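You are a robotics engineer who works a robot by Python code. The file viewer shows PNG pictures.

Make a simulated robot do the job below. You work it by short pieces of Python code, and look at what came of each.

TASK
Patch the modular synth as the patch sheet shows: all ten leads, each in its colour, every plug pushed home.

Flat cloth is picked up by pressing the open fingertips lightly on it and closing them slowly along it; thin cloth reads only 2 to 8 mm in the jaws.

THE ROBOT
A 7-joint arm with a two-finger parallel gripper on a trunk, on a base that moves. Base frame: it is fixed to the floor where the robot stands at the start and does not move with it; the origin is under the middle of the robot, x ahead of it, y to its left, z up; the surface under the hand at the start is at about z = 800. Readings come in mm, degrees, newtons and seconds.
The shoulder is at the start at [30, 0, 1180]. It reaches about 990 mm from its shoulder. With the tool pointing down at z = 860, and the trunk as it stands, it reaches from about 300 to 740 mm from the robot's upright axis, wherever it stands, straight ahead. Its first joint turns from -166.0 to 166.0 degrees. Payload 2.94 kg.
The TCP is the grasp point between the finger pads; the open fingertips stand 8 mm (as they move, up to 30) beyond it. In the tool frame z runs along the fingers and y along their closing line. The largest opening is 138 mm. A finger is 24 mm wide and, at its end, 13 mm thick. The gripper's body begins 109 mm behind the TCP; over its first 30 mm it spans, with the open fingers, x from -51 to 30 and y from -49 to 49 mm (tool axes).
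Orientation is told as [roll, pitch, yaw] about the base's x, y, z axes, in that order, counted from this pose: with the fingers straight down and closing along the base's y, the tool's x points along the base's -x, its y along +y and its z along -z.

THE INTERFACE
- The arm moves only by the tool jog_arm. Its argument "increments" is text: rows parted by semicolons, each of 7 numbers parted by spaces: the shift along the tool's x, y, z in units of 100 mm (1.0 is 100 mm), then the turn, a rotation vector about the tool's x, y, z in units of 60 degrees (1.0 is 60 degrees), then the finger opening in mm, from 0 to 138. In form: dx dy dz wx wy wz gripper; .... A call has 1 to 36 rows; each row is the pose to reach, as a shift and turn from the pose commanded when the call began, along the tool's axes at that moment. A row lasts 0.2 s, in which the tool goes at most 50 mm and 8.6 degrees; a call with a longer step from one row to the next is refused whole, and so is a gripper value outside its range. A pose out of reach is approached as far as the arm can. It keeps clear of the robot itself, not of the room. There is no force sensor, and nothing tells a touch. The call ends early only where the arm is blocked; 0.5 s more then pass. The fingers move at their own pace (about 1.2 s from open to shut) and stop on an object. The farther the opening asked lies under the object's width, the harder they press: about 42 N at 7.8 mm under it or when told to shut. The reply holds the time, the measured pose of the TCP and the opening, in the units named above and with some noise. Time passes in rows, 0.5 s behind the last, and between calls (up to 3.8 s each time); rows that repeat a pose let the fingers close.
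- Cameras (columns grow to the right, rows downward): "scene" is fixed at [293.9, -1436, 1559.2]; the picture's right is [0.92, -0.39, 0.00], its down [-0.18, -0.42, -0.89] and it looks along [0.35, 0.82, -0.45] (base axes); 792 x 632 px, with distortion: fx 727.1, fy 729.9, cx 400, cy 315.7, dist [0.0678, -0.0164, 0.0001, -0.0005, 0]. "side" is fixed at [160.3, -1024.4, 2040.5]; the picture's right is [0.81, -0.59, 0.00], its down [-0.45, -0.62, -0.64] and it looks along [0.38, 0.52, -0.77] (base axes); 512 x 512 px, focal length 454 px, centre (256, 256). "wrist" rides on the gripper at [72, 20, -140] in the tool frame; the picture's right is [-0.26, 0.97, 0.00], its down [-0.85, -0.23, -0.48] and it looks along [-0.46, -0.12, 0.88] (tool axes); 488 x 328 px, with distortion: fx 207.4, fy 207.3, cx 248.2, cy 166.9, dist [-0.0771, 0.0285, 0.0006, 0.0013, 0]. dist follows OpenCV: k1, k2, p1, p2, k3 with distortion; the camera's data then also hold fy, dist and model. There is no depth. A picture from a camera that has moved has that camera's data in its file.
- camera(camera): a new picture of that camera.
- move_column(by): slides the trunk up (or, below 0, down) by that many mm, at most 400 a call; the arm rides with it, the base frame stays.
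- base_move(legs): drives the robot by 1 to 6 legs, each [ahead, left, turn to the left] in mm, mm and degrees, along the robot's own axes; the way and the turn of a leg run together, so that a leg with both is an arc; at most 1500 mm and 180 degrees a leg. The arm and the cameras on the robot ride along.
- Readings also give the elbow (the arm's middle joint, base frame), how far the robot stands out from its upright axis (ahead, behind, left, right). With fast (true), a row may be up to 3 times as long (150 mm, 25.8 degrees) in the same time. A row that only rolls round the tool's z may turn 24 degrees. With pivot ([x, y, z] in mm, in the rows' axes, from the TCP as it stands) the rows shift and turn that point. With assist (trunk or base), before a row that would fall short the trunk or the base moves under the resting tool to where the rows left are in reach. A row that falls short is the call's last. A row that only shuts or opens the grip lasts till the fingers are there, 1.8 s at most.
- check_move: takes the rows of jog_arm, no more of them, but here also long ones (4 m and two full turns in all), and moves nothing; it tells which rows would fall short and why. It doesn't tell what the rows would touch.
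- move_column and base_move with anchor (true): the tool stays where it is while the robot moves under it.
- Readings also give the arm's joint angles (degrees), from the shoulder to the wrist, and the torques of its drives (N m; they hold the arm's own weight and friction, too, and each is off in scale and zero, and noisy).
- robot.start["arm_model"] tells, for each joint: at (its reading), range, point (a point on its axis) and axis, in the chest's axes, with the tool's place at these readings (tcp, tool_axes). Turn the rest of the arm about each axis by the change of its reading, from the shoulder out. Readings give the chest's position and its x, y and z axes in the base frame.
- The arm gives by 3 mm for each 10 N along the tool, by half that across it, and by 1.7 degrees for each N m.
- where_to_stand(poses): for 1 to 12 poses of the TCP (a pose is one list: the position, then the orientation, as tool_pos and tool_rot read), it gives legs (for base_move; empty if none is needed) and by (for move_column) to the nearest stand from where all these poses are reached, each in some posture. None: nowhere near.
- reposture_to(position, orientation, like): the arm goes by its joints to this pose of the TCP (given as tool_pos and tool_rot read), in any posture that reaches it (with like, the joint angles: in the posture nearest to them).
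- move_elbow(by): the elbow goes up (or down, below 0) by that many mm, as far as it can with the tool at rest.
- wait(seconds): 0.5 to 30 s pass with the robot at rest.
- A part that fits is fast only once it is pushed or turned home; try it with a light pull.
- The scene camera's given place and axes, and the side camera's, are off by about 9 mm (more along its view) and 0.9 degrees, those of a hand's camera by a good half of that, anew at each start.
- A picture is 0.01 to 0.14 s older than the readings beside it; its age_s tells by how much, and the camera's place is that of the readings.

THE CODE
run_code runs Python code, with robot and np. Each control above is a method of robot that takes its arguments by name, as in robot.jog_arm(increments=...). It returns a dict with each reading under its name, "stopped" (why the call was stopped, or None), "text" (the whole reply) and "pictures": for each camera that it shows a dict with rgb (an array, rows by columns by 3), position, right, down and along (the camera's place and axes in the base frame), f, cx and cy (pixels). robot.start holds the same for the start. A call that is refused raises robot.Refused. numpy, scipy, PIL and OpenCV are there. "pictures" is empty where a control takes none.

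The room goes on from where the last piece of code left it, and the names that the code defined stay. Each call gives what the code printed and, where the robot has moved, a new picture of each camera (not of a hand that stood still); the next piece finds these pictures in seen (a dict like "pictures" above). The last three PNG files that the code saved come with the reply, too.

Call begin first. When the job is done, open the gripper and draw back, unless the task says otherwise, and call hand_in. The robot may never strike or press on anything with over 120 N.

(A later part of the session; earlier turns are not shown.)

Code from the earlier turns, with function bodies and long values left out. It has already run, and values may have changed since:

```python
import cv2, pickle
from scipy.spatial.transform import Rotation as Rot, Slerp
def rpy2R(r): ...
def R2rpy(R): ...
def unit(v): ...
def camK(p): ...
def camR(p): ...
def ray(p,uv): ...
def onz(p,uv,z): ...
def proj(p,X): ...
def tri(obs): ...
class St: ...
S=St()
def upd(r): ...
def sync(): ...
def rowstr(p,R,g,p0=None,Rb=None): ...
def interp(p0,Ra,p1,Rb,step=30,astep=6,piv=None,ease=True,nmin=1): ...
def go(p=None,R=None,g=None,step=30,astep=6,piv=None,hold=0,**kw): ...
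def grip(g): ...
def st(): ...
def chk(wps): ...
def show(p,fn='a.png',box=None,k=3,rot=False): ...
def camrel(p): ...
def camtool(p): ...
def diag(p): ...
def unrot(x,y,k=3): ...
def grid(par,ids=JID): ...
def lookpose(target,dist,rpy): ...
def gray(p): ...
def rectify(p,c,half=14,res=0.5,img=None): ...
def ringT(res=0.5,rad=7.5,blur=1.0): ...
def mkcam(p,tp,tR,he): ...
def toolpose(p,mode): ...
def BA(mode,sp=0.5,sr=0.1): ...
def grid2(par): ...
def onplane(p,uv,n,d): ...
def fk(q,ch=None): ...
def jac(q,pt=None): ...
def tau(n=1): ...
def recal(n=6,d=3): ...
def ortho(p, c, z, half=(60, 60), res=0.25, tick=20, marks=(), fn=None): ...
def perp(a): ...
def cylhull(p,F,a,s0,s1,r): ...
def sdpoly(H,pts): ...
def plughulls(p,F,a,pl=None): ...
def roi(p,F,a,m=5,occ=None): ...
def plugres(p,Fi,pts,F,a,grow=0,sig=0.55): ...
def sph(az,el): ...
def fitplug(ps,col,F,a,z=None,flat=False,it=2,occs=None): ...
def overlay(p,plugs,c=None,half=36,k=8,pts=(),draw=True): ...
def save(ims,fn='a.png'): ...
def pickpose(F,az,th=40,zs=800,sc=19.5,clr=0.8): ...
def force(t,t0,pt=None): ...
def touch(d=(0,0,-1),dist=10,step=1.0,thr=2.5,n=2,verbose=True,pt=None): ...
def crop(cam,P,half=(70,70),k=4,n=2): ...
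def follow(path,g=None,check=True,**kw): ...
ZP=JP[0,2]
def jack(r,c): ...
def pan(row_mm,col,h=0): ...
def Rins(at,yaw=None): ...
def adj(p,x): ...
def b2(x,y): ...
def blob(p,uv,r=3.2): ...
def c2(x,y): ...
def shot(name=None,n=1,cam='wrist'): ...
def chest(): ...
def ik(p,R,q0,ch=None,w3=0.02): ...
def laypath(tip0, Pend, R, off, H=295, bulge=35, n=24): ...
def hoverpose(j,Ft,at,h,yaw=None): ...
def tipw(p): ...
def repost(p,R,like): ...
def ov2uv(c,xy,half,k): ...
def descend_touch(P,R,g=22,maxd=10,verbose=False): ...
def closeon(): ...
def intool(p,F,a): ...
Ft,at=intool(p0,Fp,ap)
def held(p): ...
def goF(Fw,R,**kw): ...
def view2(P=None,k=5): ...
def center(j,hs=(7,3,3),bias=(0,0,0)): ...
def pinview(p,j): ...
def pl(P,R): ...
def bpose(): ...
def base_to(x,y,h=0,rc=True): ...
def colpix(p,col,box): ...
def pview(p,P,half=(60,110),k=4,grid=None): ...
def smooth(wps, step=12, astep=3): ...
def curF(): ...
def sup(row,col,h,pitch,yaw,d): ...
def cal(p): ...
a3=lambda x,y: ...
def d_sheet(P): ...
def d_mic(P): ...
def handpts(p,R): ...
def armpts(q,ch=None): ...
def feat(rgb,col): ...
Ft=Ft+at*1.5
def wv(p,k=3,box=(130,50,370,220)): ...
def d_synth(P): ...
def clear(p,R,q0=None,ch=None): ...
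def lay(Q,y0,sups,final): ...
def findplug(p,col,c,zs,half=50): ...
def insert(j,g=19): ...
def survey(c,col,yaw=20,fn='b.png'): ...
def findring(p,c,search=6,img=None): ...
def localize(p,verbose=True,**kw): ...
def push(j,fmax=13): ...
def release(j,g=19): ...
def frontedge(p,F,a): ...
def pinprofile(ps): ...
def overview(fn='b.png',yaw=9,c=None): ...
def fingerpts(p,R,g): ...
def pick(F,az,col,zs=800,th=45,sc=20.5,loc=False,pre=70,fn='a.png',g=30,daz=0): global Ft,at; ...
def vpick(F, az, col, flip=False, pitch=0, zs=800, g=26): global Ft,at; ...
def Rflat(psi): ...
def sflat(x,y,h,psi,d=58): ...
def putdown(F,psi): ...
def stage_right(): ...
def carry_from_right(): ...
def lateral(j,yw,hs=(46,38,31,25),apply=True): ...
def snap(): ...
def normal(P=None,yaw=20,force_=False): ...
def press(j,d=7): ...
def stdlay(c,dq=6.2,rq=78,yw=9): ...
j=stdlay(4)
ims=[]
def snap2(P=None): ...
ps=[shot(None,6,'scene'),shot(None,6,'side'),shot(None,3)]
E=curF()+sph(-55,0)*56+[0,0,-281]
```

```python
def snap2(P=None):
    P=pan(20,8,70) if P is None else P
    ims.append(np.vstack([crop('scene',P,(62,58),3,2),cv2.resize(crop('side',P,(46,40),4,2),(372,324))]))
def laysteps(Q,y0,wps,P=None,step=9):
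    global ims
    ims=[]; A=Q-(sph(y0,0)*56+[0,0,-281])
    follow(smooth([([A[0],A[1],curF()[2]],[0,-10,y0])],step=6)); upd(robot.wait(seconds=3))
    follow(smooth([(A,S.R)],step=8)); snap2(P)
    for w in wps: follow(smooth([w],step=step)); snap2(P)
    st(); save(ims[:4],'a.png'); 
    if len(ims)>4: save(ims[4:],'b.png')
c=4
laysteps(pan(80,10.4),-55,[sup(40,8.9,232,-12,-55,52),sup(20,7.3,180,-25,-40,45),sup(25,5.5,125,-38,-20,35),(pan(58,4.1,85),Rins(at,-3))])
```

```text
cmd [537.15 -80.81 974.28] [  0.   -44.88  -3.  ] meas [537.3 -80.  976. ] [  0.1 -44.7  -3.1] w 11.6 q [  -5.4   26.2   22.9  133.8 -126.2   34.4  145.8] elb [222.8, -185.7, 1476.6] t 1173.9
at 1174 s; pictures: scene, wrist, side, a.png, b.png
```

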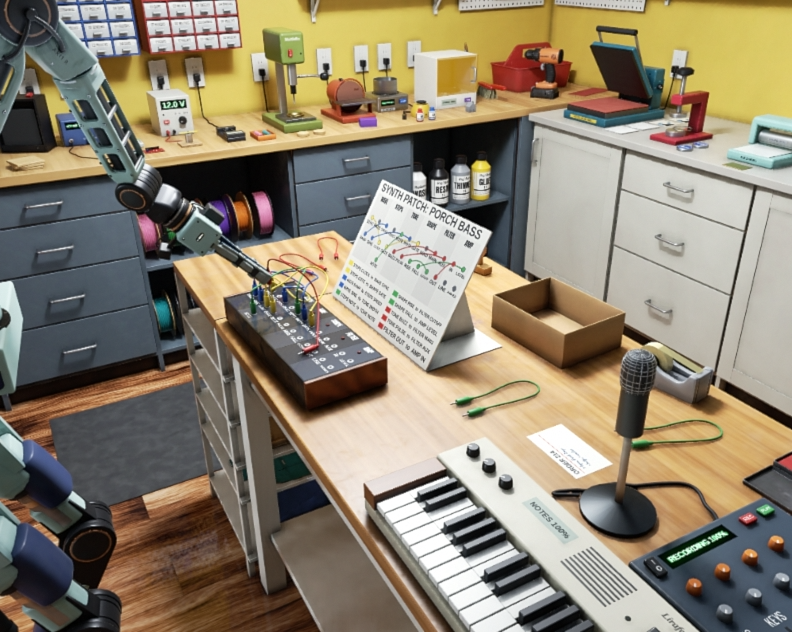

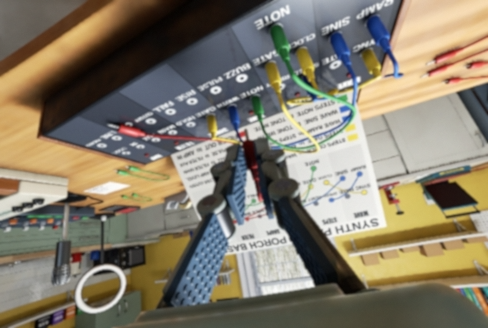

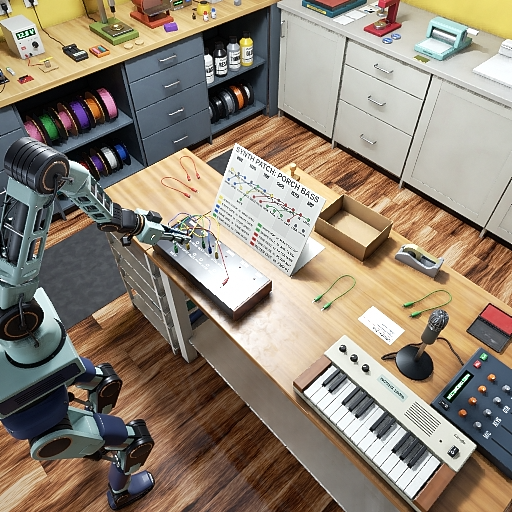

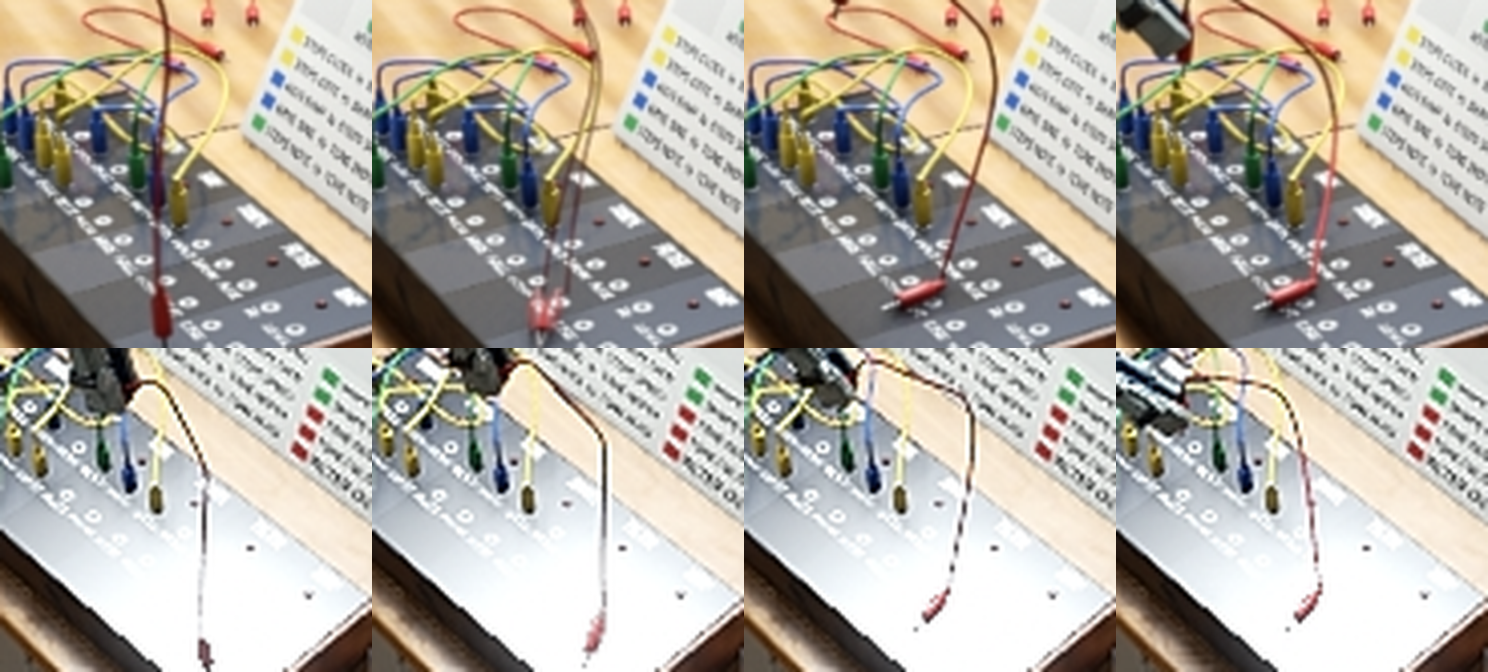

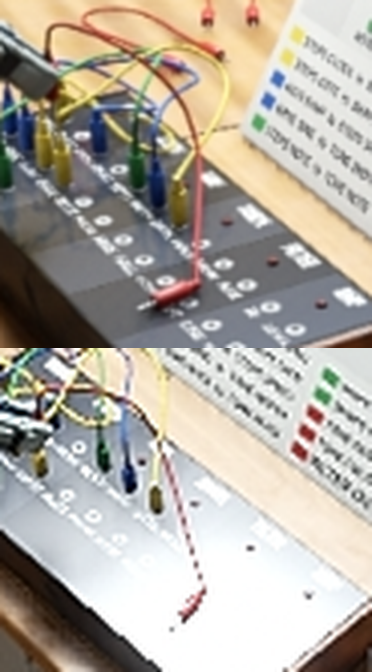

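```python
ims=[]
follow(smooth([(pan(56,4,55),Rins(at,-3))],step=7)); snap2()
follow(smooth([(j+[0,0,28],Rins(at,0))],step=7)); snap2(); upd(robot.wait(seconds=1)); snap2(); st()
save(ims,'a.png')
print([ (jn['range']) for jn in robot.start['arm_model']['joints']] if 'joints' in robot.start['arm_model'] else robot.start['arm_model'])
```

```text
cmd [552.4  -76.15 917.28] [ -0.   -44.88   0.  ] meas [552.1 -74.2 917.3] [ -0.2 -45.   -0.1] w 11.6 q [  -3.9   37.5   22.7  131.1 -138.7   40.5  152.2] elb [282.4, -190.6, 1431.9] t 1177.9
{'at': [-14.94, 9.04, 0.08, 113.62, -0.01, 57.34, 15.02], 'range': [[-164.0, 164.0], [-84.0, 118.0], [-147.0, 147.0], [2.0, 147.0], [-164.0, 164.0], [-115.0, 115.0], [-172.0, 172.0]], 'point': [[30.0, 0.0, -140.0], [30.0, 0.0, 0.0], [46.4, 4.4, 106.7], [117.3, 23.3, 350.2], [226.2, 52.6, 318.5], [419.7, 104.5, 190.1], [419.7, 104.5, 120.1]], 'axis': [[0.0, 0.0, -1.0], [-0.2578, 0.9662, 0.0], [0.1517, 0.0405, 0.9876], [-0.2592, 0.9658, 0.0002], [0.8131, 0.2183, -0.5396], [-0.2592, 0.9658, 0.0001], [0.0, 0.0002, -1.0]], 'slides': [False, False, False, False, False, False, False], 'tcp': [419.7, 104.6, -81.9], 'tool_axes': [[-1.0, -0.0001, 0.0], [-0.0001, 1.0, 0.0002], [0.0, 0.0002, -1.0]]}
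at 1178 s; pictures: scene, wrist, side, a.png
```

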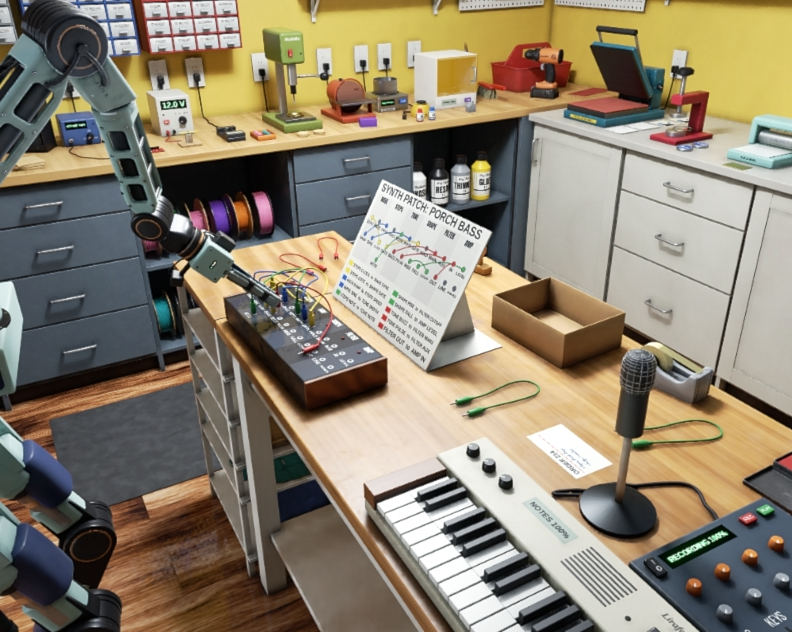

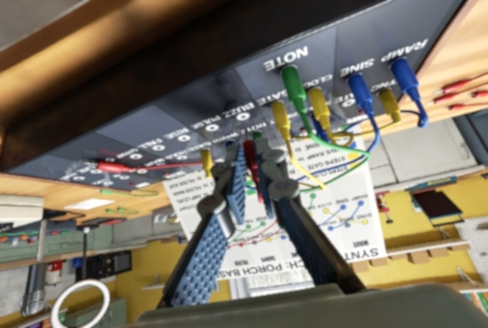

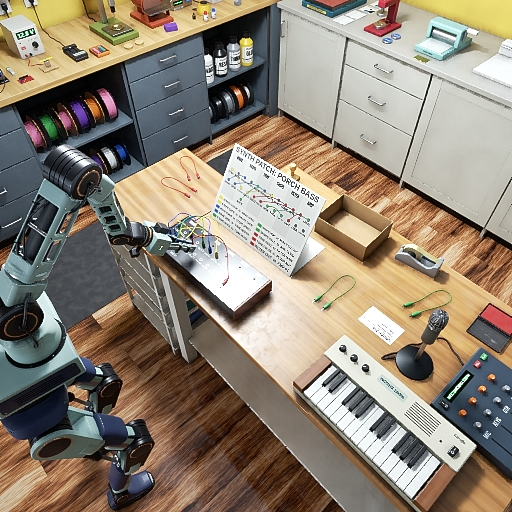

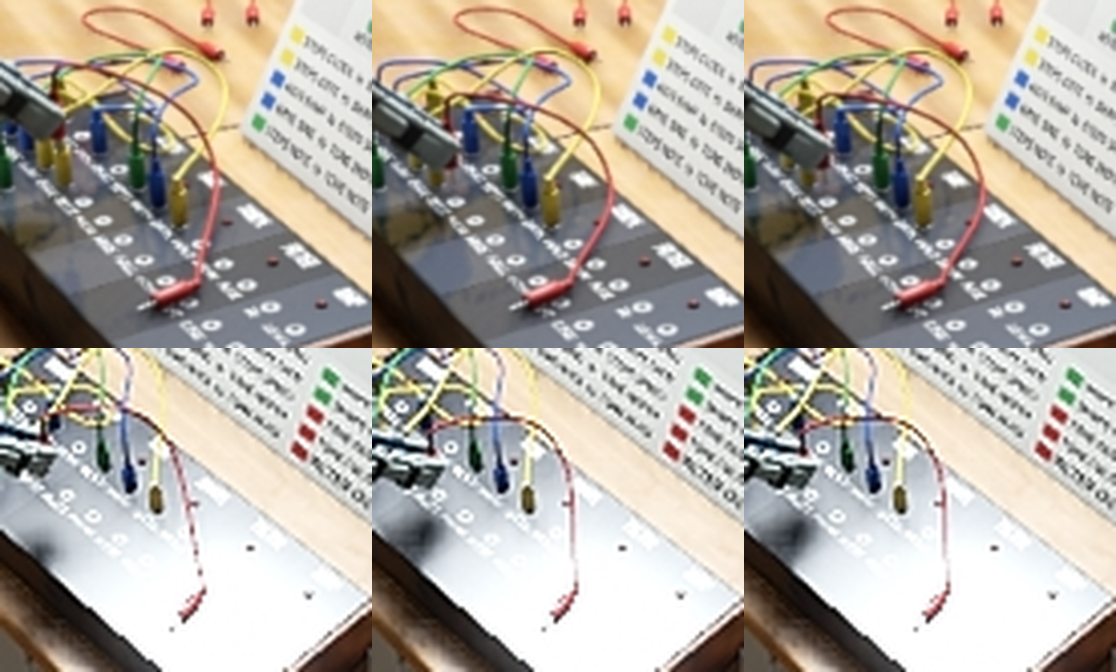

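```python
psc=shot(None,6,'scene'); Ff,azf=findplug(psc,'r',pan(65,9),ZP,half=25)
ortho(psc,pan(40,8.5),ZP+6,(70,90),0.3,20,marks=[Ff,Ff-sph(azf,0)*36],fn='a.png')
def chat(x,y,h=0,dz=0):
    b=bpose(); c0=chest(); Rz=Rot.from_euler('z',h-b[2],degrees=True).as_matrix()
    return (np.array([x,y,0])+Rz@(c0[0]-np.array([b[0],b[1],0]))+[0,0,dz],Rz@c0[1])
print(chest())
for th in (45,50,55):
  for bx,by in [(140,-220),(190,-220),(190,-100),(200,-340)]:
    for dz in (0,100):
        P,R=pickpose(Ff,azf,th,ZP); print(th,bx,by,dz,clear(P,R,[0,60,0,70,0,80,-10],chat(bx,by,0,dz)))
```

```text
found 145 [ 582.75 -247.8   863.31] {'rms': 0.142, 'grow': -0.88, 'az': -153.1, 'el': 0.0}
(array([   8.7, -219.2, 1166.9]), array([[ 1.,  0.,  0.],
       [-0.,  1.,  0.],
       [ 0.,  0.,  1.]]))
45 140 -220 0 {'q': [-7.0, 64.0, -0.0, 71.0, -14.0, 89.0, -14.0], 'e': 0.0, 'sheet': 76, 'synth': 41, 'mic': 542, 'zmin': 898}
45 140 -220 100 {'q': [-7.0, 76.0, -0.0, 63.0, -14.0, 84.0, -13.0], 'e': 0.0, 'sheet': 76, 'synth': 41, 'mic': 542, 'zmin': 898}
45 190 -220 0 {'q': [-8.0, 57.0, -0.0, 85.0, -14.0, 81.0, -12.0], 'e': 0.0, 'sheet': 76, 'synth': 41, 'mic': 542, 'zmin': 898}
45 190 -220 100 {'q': [-8.0, 70.0, -0.0, 78.0, -14.0, 75.0, -10.0], 'e': 0.0, 'sheet': 76, 'synth': 41, 'mic': 542, 'zmin': 898}
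45 190 -100 0 {'q': [5.0, 57.0, -0.0, 86.0, -22.0, 79.0, -19.0], 'e': 0.0, 'sheet': 76, 'synth': 41, 'mic': 542, 'zmin': 898}
45 190 -100 100 {'q': [4.0, 70.0, -0.0, 79.0, -23.0, 73.0, -17.0], 'e': 0.0, 'sheet': 76, 'synth': 41, 'mic': 542, 'zmin': 898}
45 200 -340 0 {'q': [-20.0, 59.0, 0.0, 80.0, -5.0, 86.0, -5.0], 'e': 0.0, 'sheet': 76, 'synth': 41, 'mic': 542, 'zmin': 898}
45 200 -340 100 {'q': [-20.0, 72.0, 0.0, 73.0, -5.0, 80.0, -4.0], 'e': 0.0, 'sheet': 76, 'synth': 41, 'mic': 542, 'zmin': 898}
50 140 -220 0 {'q': [-6.0, 59.0, -0.0, 77.0, -13.0, 82.0, -14.0], 'e': 0.0, 'sheet': 101, 'synth': 45, 'mic': 541, 'zmin': 902}
50 140 -220 100 {'q': [-6.0, 71.0, -0.0, 71.0, -13.0, 76.0, -13.0], 'e': 0.0, 'sheet': 101, 'synth': 45, 'mic': 541, 'zmin': 902}
50 190 -220 0 {'q': [-7.0, 53.0, -0.0, 90.0, -13.0, 75.0, -12.0], 'e': 0.0, 'sheet': 101, 'synth': 45, 'mic': 541, 'zmin': 902}
50 190 -220 100 {'q': [-7.0, 66.0, -0.0, 85.0, -14.0, 68.0, -10.0], 'e': 0.0, 'sheet': 101, 'synth': 45, 'mic': 541, 'zmin': 902}
50 190 -100 0 {'q': [6.0, 53.0, -0.0, 91.0, -21.0, 73.0, -20.0], 'e': 0.0, 'sheet': 101, 'synth': 45, 'mic': 541, 'zmin': 902}
50 190 -100 100 {'q': [6.0, 66.0, -0.0, 85.0, -22.0, 66.0, -17.0], 'e': 0.0, 'sheet': 101, 'synth': 45, 'mic': 541, 'zmin': 902}
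50 200 -340 0 {'q': [-19.0, 55.0, 0.0, 86.0, -5.0, 79.0, -5.0], 'e': 0.0, 'sheet': 101, 'synth': 45, 'mic': 541, 'zmin': 902}
50 200 -340 100 {'q': [-19.0, 68.0, 0.0, 80.0, -5.0, 72.0, -4.0], 'e': 0.0, 'sheet': 101, 'synth': 45, 'mic': 541, 'zmin': 902}
55 140 -220 0 {'q': [-6.0, 55.0, -0.0, 83.0, -12.0, 76.0, -15.0], 'e': 0.0, 'sheet': 126, 'synth': 49, 'mic': 540, 'zmin': 906}
55 140 -220 100 {'q': [-6.0, 67.0, -0.0, 78.0, -13.0, 69.0, -13.0], 'e': 0.0, 'sheet': 126, 'synth': 49, 'mic': 540, 'zmin': 906}
55 190 -220 0 {'q': [-6.0, 49.0, -0.0, 96.0, -13.0, 69.0, -13.0], 'e': 0.0, 'sheet': 126, 'synth': 49, 'mic': 540, 'zmin': 906}
55 190 -220 100 {'q': [-6.0, 62.0, -0.0, 91.0, -13.0, 61.0, -11.0], 'e': 0.0, 'sheet': 126, 'synth': 49, 'mic': 540, 'zmin': 906}
55 190 -100 0 {'q': [7.0, 49.0, -0.0, 95.0, -20.0, 67.0, -20.0], 'e': 0.0, 'sheet': 126, 'synth': 49, 'mic': 540, 'zmin': 906}
55 190 -100 100 {'q': [7.0, 62.0, -0.0, 91.0, -22.0, 59.0, -17.0], 'e': 0.0, 'sheet': 126, 'synth': 49, 'mic': 540, 'zmin': 906}
55 200 -340 0 {'q': [-19.0, 51.0, 0.0, 92.0, -5.0, 72.0, -5.0], 'e': 0.0, 'sheet': 126, 'synth': 49, 'mic': 540, 'zmin': 906}
55 200 -340 100 {'q': [-19.0, 64.0, 0.0, 87.0, -5.0, 65.0, -4.0], 'e': 0.0, 'sheet': 126, 'synth': 49, 'mic': 540, 'zmin': 906}
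at 1178 s; pictures: a.png
```

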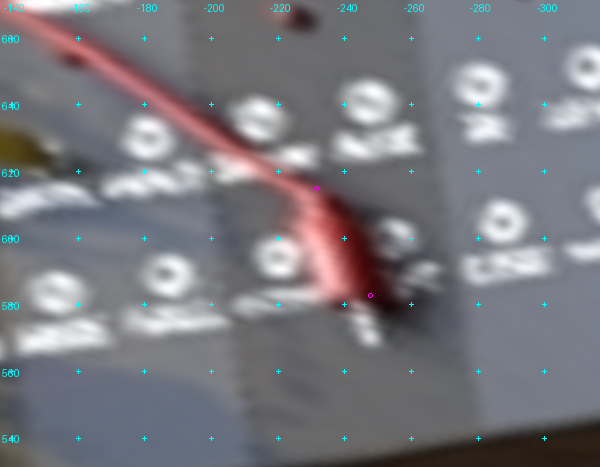

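```python
im=lateral(j,0,hs=(40,35,30,25))
ok=insert(j,g=18)
save(view2(pan(30,7,40)),'b.png')
```

```text
pin lateral [(-0.95, 15), (-0.66, 7), (-0.3, 5)]
loc 5 rings [-0.76 -0.25  0.26 -0.02 -0.01 -0.03] rms px 0.07
tip-j [-0.9   0.06  2.95] axis [ 0. -0. -1.]
depth/force -0.5/-1 0.9/-0 2.0/1 3.1/1 5.5/1 6.0/1 6.9/3 7.4/4 8.2/6 10.2/6 12.0/5 12.8/6 12.8/8 12.8/11 12.8/14
home [  0.32   0.34 -12.8 ] [ 0.47 -0.26 13.57] w 11.6
cmd [528.99 -76.3  986.18] [  0. -28.   0.] meas [529.  -76.  986.6] [  0.1 -28.2  -0.1] w 17.5 q [ -4.   21.7  20.2 124.  -64.5  19.   80.1] elb [199.8, -195.5, 1485.7] t 1203.6
at 1204 s; pictures: scene, wrist, side, a.png, b.png
```

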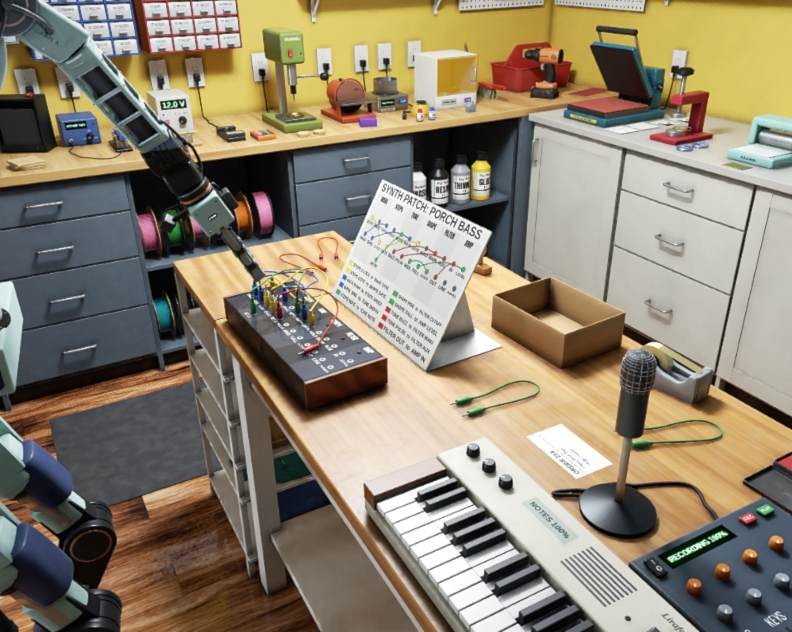

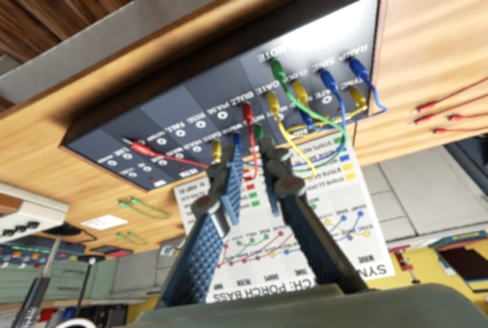

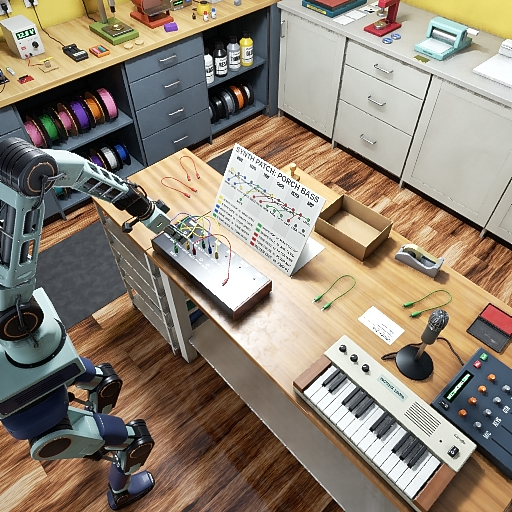

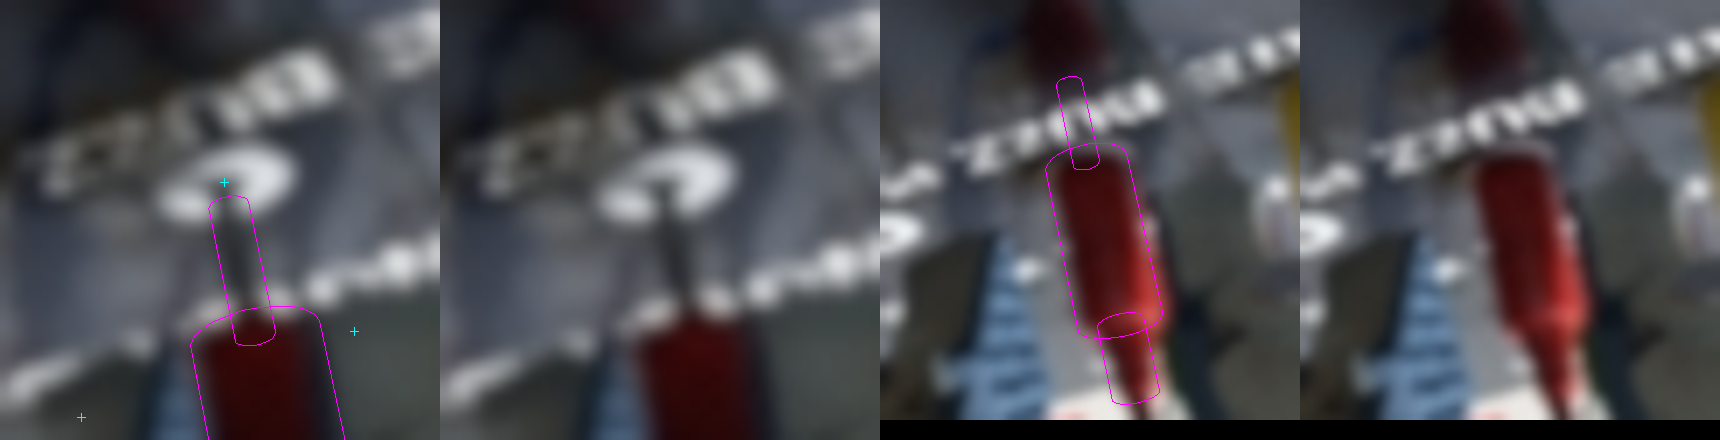

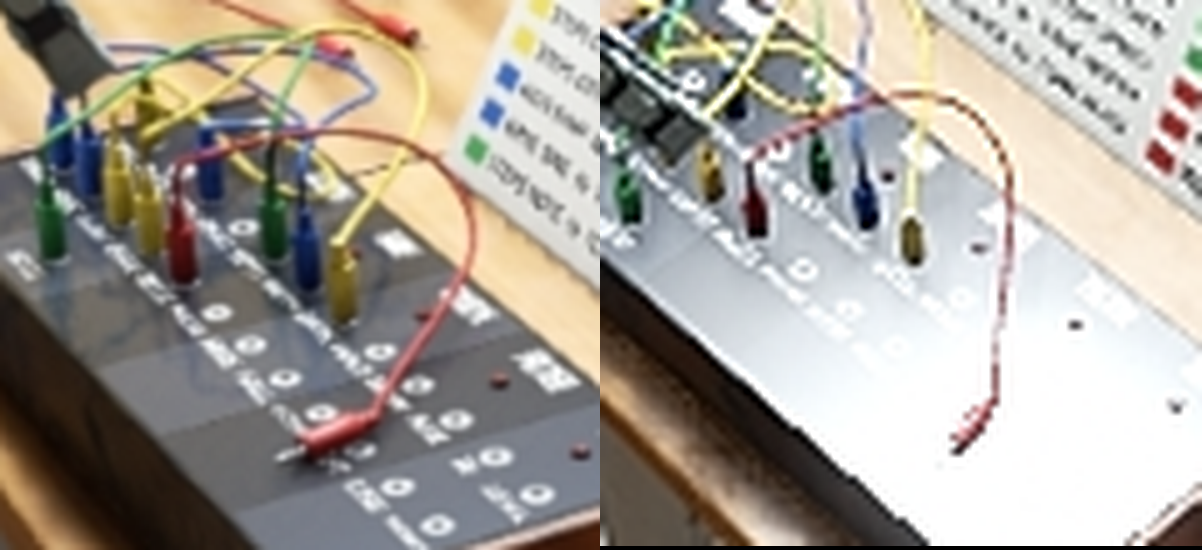

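```python
normal([520,-200,1130]); base_to(120,-200)
Ff,azf=survey(pan(55,8.7),'r',yaw=20); st()
for yw in (22,35,45):
    jj=jack(0,8); R=rpy2R([0,-45,yw]); print(yw,clear(jj-R@Ft,R,[0,20,0,130,-100,40,100]))
```

```text
base [ 118.  -203.7   -0.2] None out [565.0, 283.0, 283.0, 283.0]
recal [-0.35  0.42 -0.72] [-0.03 -0.04  0.01]
loc 6 rings [ 0.27 -0.66 -0.65 -0.02 -0.04  0.03] rms px 0.06
found 205 [ 579.96 -246.09  863.31] {'rms': 0.2, 'grow': 0.13, 'az': -156.5, 'el': 0.0}
{'q': [-4.0, 67.0, -0.0, 63.0, -14.0, 93.0, -15.0], 'e': 0.0, 'sheet': 75, 'synth': 41, 'mic': 539, 'zmin': 898}
cmd [ 622.74 -240.61  975.  ] [ 0.  0. 20.] meas [ 622.6 -240.1  975.7] [-0.1  0.2 19.8] w 99.9 q [ 32.6  33.   36.  106.5 -25.5  48.8  -3.7] elb [347.0, -305.9, 1454.6] t 1214.4
22 {'q': [71.0, 65.0, 58.0, 139.0, -162.0, 31.0, 94.0], 'e': 0.0, 'sheet': 220, 'synth': 44, 'mic': 562, 'zmin': 902}
35 {'q': [51.0, 45.0, 32.0, 133.0, -55.0, -23.0, -11.0], 'e': 0.0, 'sheet': 215, 'synth': 44, 'mic': 542, 'zmin': 902}
45 {'q': [35.0, 42.0, 12.0, 127.0, -84.0, -35.0, 15.0], 'e': 0.0, 'sheet': 210, 'synth': 44, 'mic': 505, 'zmin': 902}
at 1214 s; pictures: scene, wrist, side, b.png
```

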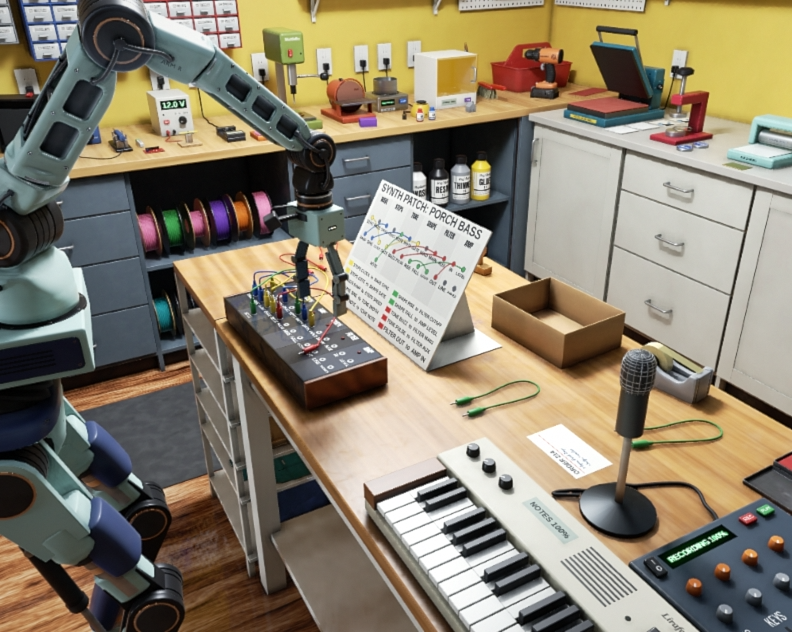

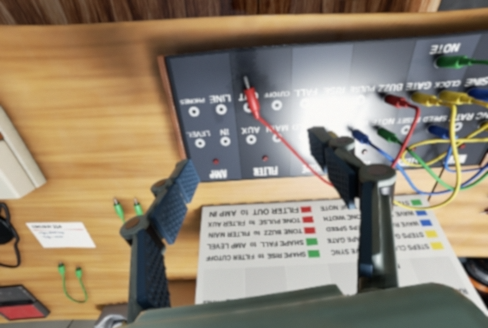

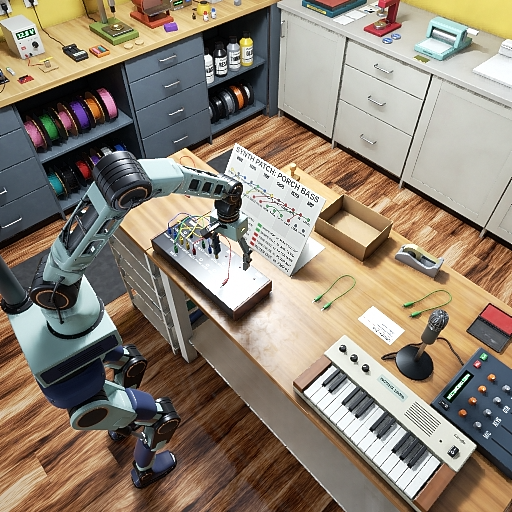

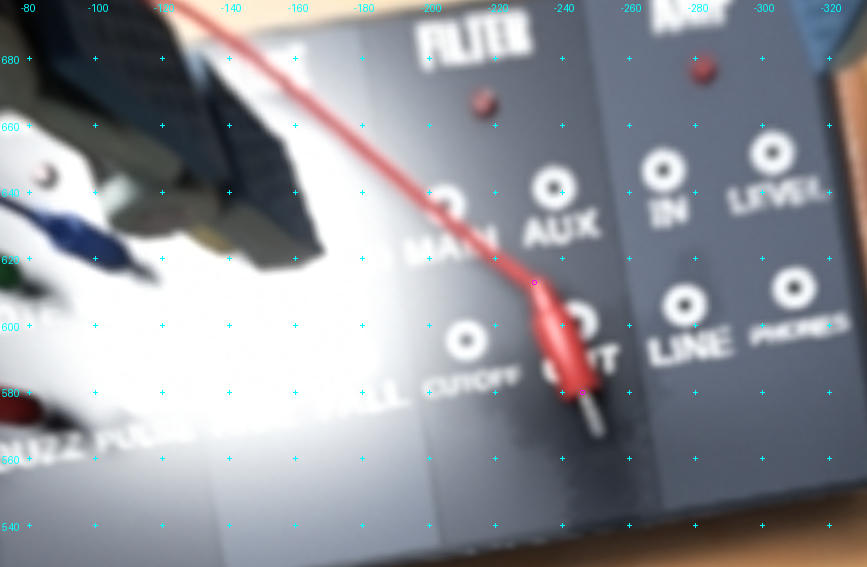

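```python
go([Ff[0]+20,Ff[1]+10,1000],[0,15,24],g=30)
P,R=pickpose(Ff,azf,45,ZP); print(chk([(P+[0,0,70],R),(P,R)]))
pick(Ff,azf,'r',zs=ZP,loc=True,pre=60); st()
save(view2(pan(30,7,40)),'b.png')
```

```text
every row is in reach
hover fit [ 579.7  -245.62  863.31] {'rms': 0.132, 'grow': 0.95, 'az': -157.1, 'el': 0.0}
touch True 3.2 z-P 1.0
pre fit [ 579.32 -245.63  863.31] {'rms': 0.127, 'grow': 1.26, 'az': -157.2, 'el': 0.0} edge [0.8 0.5]
in tool [ 5.26  0.25 38.4 ] [0.71 0.   0.71] theta 45.0 raw [ 5.26 -0.44 38.4 ] [0.71 0.   0.71]
offset from corner 3.94
width 11.5
Ft [ 5.34  0.4  38.18] w 11.5
cmd [ 607.25 -233.05  916.95] [-0.  45.  22.9] meas [ 606.3 -233.9  917.2] [ 0.2 45.  23. ] w 11.5 q [  9.   65.9  25.1  64.8 -30.9  99.9  -3.3] elb [490.4, -241.9, 1285.5] t 1228.6
at 1229 s; pictures: scene, wrist, side, a.png, b.png
```

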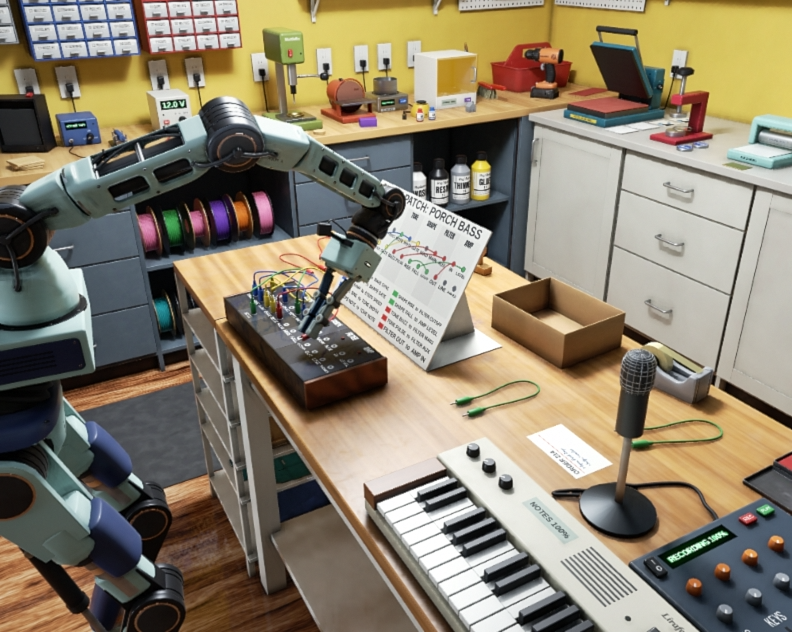

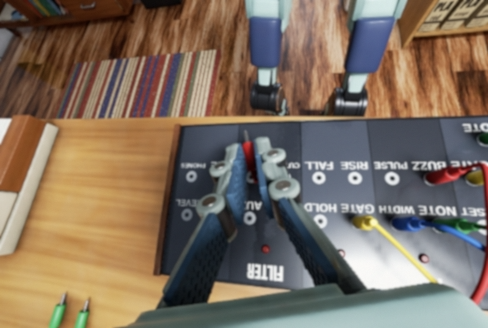

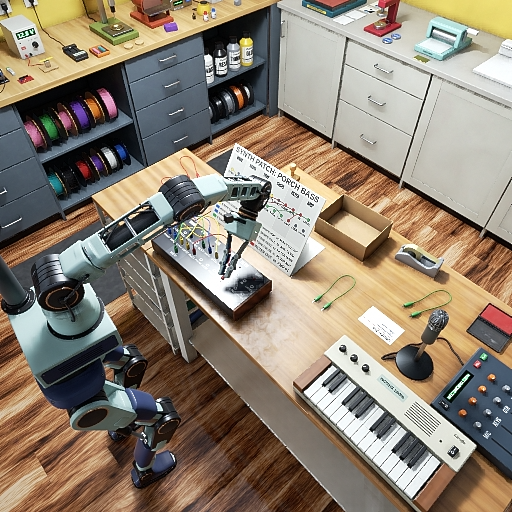

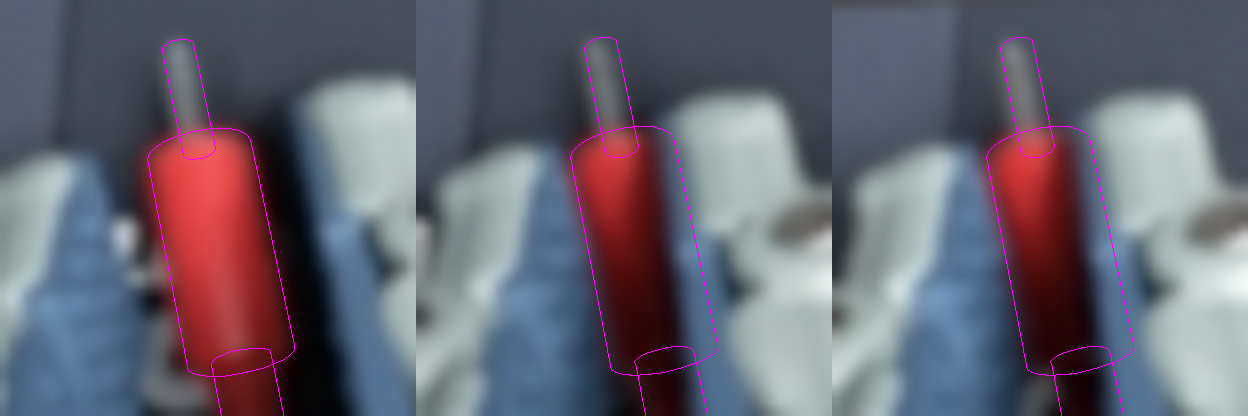

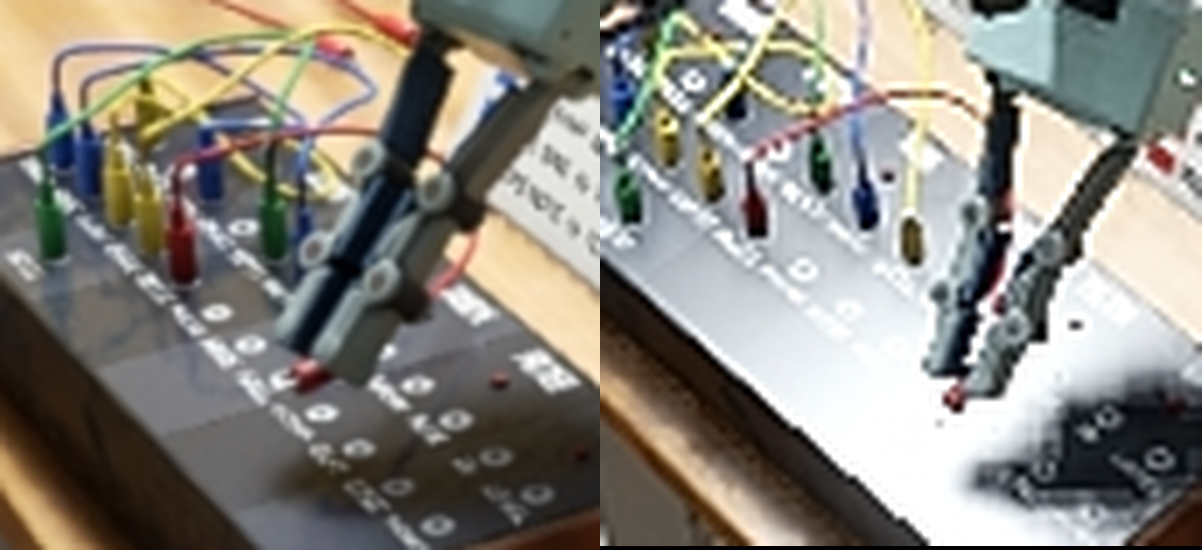

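```python
j=jack(0,8); yw=40
follow(smooth([(pan(35,8.6,55),[0,20,30]),(pan(15,8.3,60),[0,-20,38]),(j+[0,0,50],Rins(at,yw))],step=9))
im=lateral(j,yw); st()
save(view2(pan(10,7,40))+[im],'b.png')
```

```text
pin lateral [(-0.71, 62), (-0.75, 51), (-0.72, 38)]
applied -0.73
cmd [ 620.81 -218.68  913.1 ] [ -0.   -44.97  40.  ] meas [ 620.  -219.   913.2] [  0.1 -44.8  39.7] w 11.5 q [ 71.1  54.6  54.2 131.2 -34.7  -3.6 -42.1] elb [277.6, -483.2, 1359.0] t 1238.0
at 1238 s; pictures: scene, wrist, side, b.png
```

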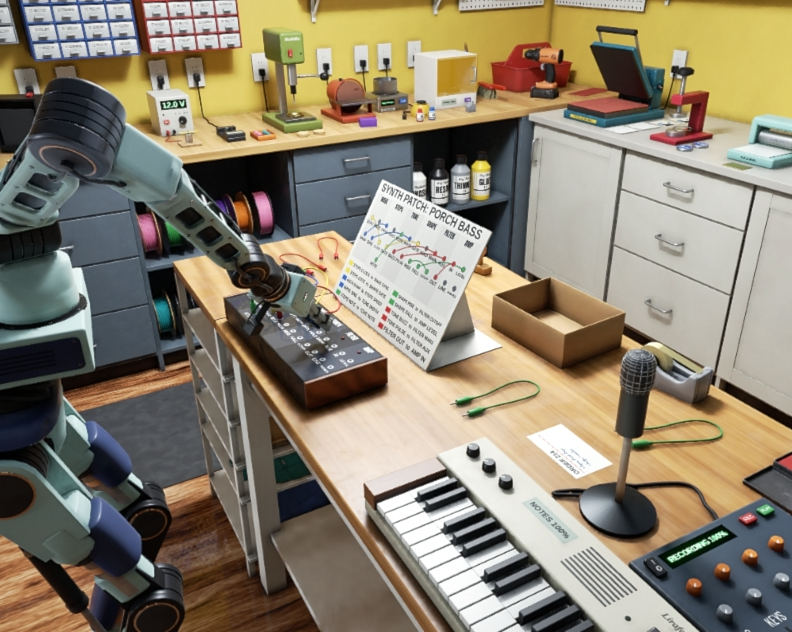

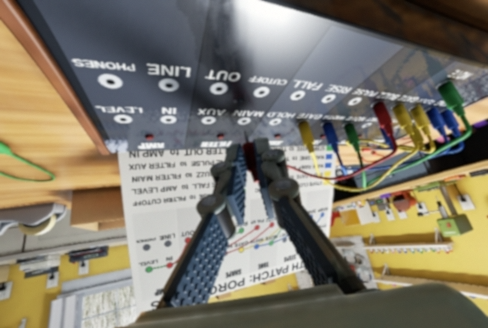

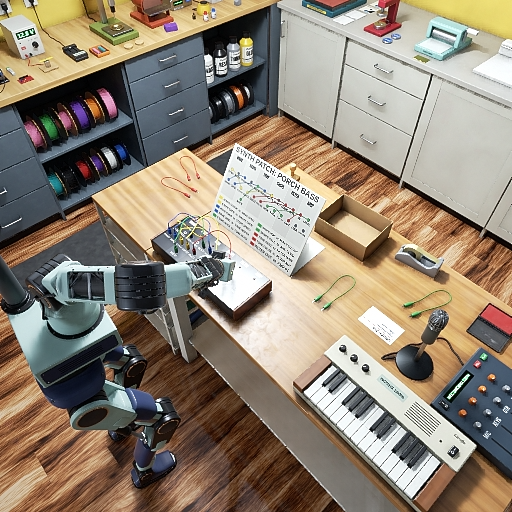

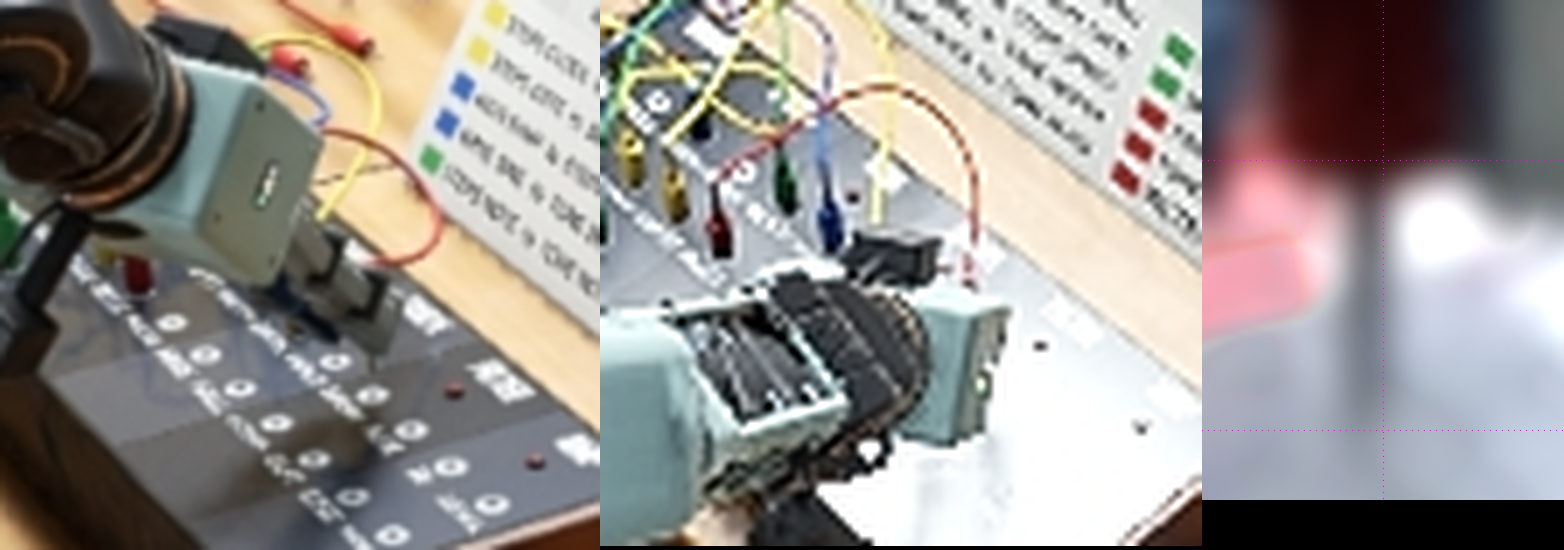

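```python
ok=insert(j,g=19)
save(view2(pan(10,7,40)),'b.png')
```

```text
loc 12 rings [-0.3  -0.85  0.07 -0.06  0.06 -0.07] rms px 0.15
tip-j [-0.55 -0.52  3.54] axis [-0. -0. -1.]
depth/force -0.6/1 0.4/0 2.2/1 3.1/2 4.1/2 6.7/1 7.3/2 8.2/5 9.2/6 9.6/7 12.4/6 13.6/6 13.6/9 13.7/13
home [  0.19  -0.49 -13.66] [-0.86  0.59 13.08] w 11.5
cmd [ 602.96 -233.03  987.38] [  0. -28.  40.] meas [ 602.  -234.6  987.7] [  0.1 -27.9  40. ] w 19.3 q [ 71.9  35.5  65.  127.5 -25.8  20.7 -33.5] elb [251.4, -404.1, 1450.2] t 1258.0
at 1258 s; pictures: scene, wrist, side, a.png, b.png
```

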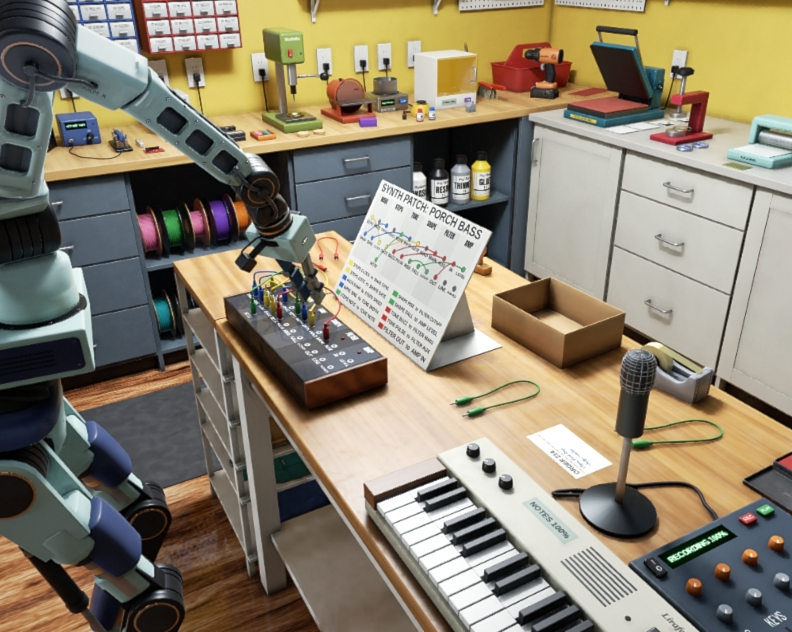

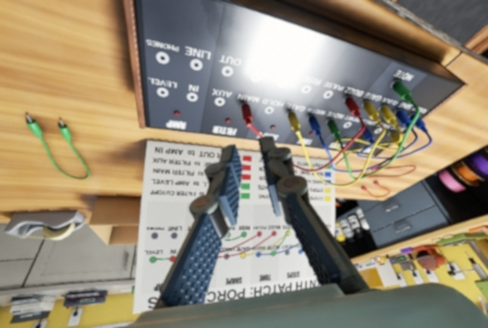

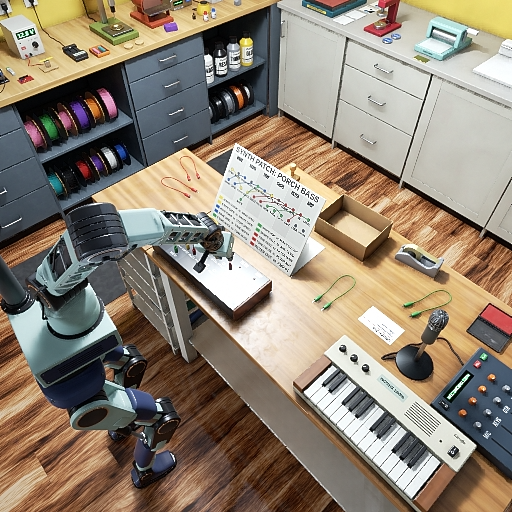

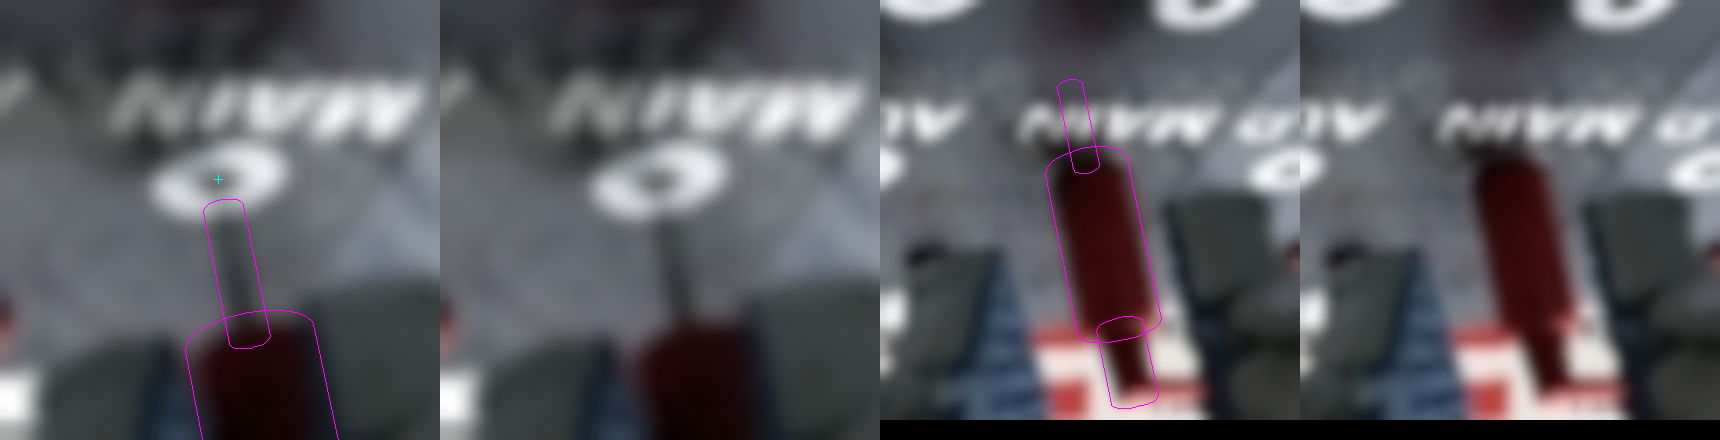

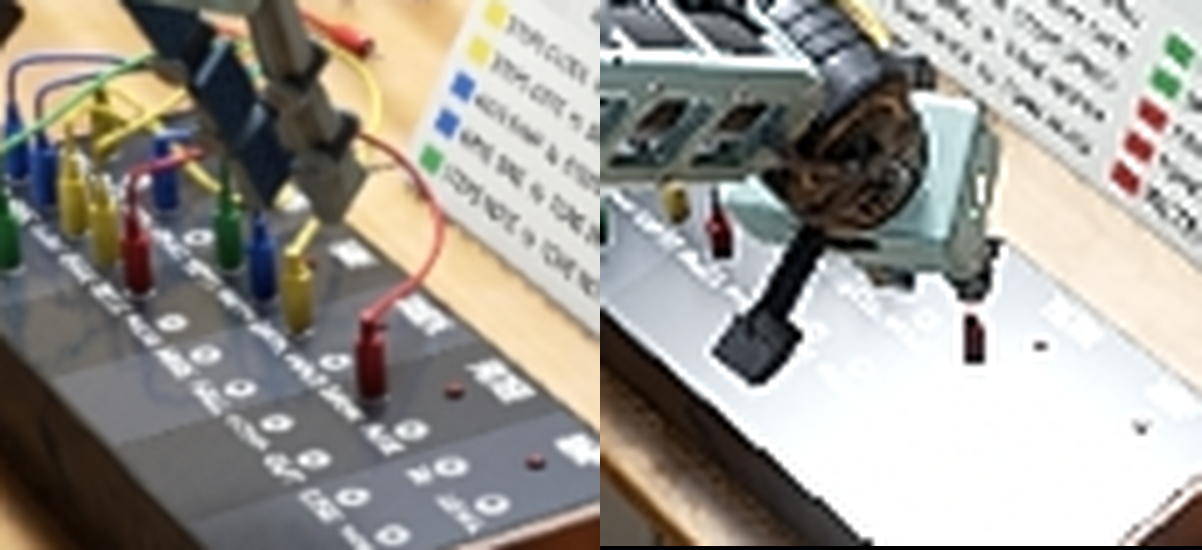

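```python
normal([580,-200,1150],yaw=0)
base_to(100,300)
go([690,320,1100],[0,-15,0],g=120); p=shot('lt',3)
ortho(p,[760,340],806,(190,240),0.45,20,fn='a.png'); st()
```

```text
cmd [ 580. -200. 1150.] [ 0.  0. 20.] meas [ 579.8 -197.8 1150.6] [ 0.1  0.1 20.1] w 19.6 q [  2.9   9.    3.9 102.3  -0.7  68.8 -18.9] elb [241.3, -202.8, 1516.8] t 1262.9
base [ 99.6 300.   -0.3] None out [509.0, 283.0, 283.0, 283.0]
recal [ 0.83 -0.69 -0.36] [-0.01  0.    0.08]
cmd [ 690.  320. 1100.] [  0. -15.  -0.] meas [ 690.4  319.1 1100.4] [ -0.  -14.9   0.2] w 119.6 q [-0.1 21.6  2.4 95.  -1.8 48.6  2.9] elb [290.4, 304.1, 1489.1] t 1273.6
at 1274 s; pictures: scene, wrist, side, a.png
```

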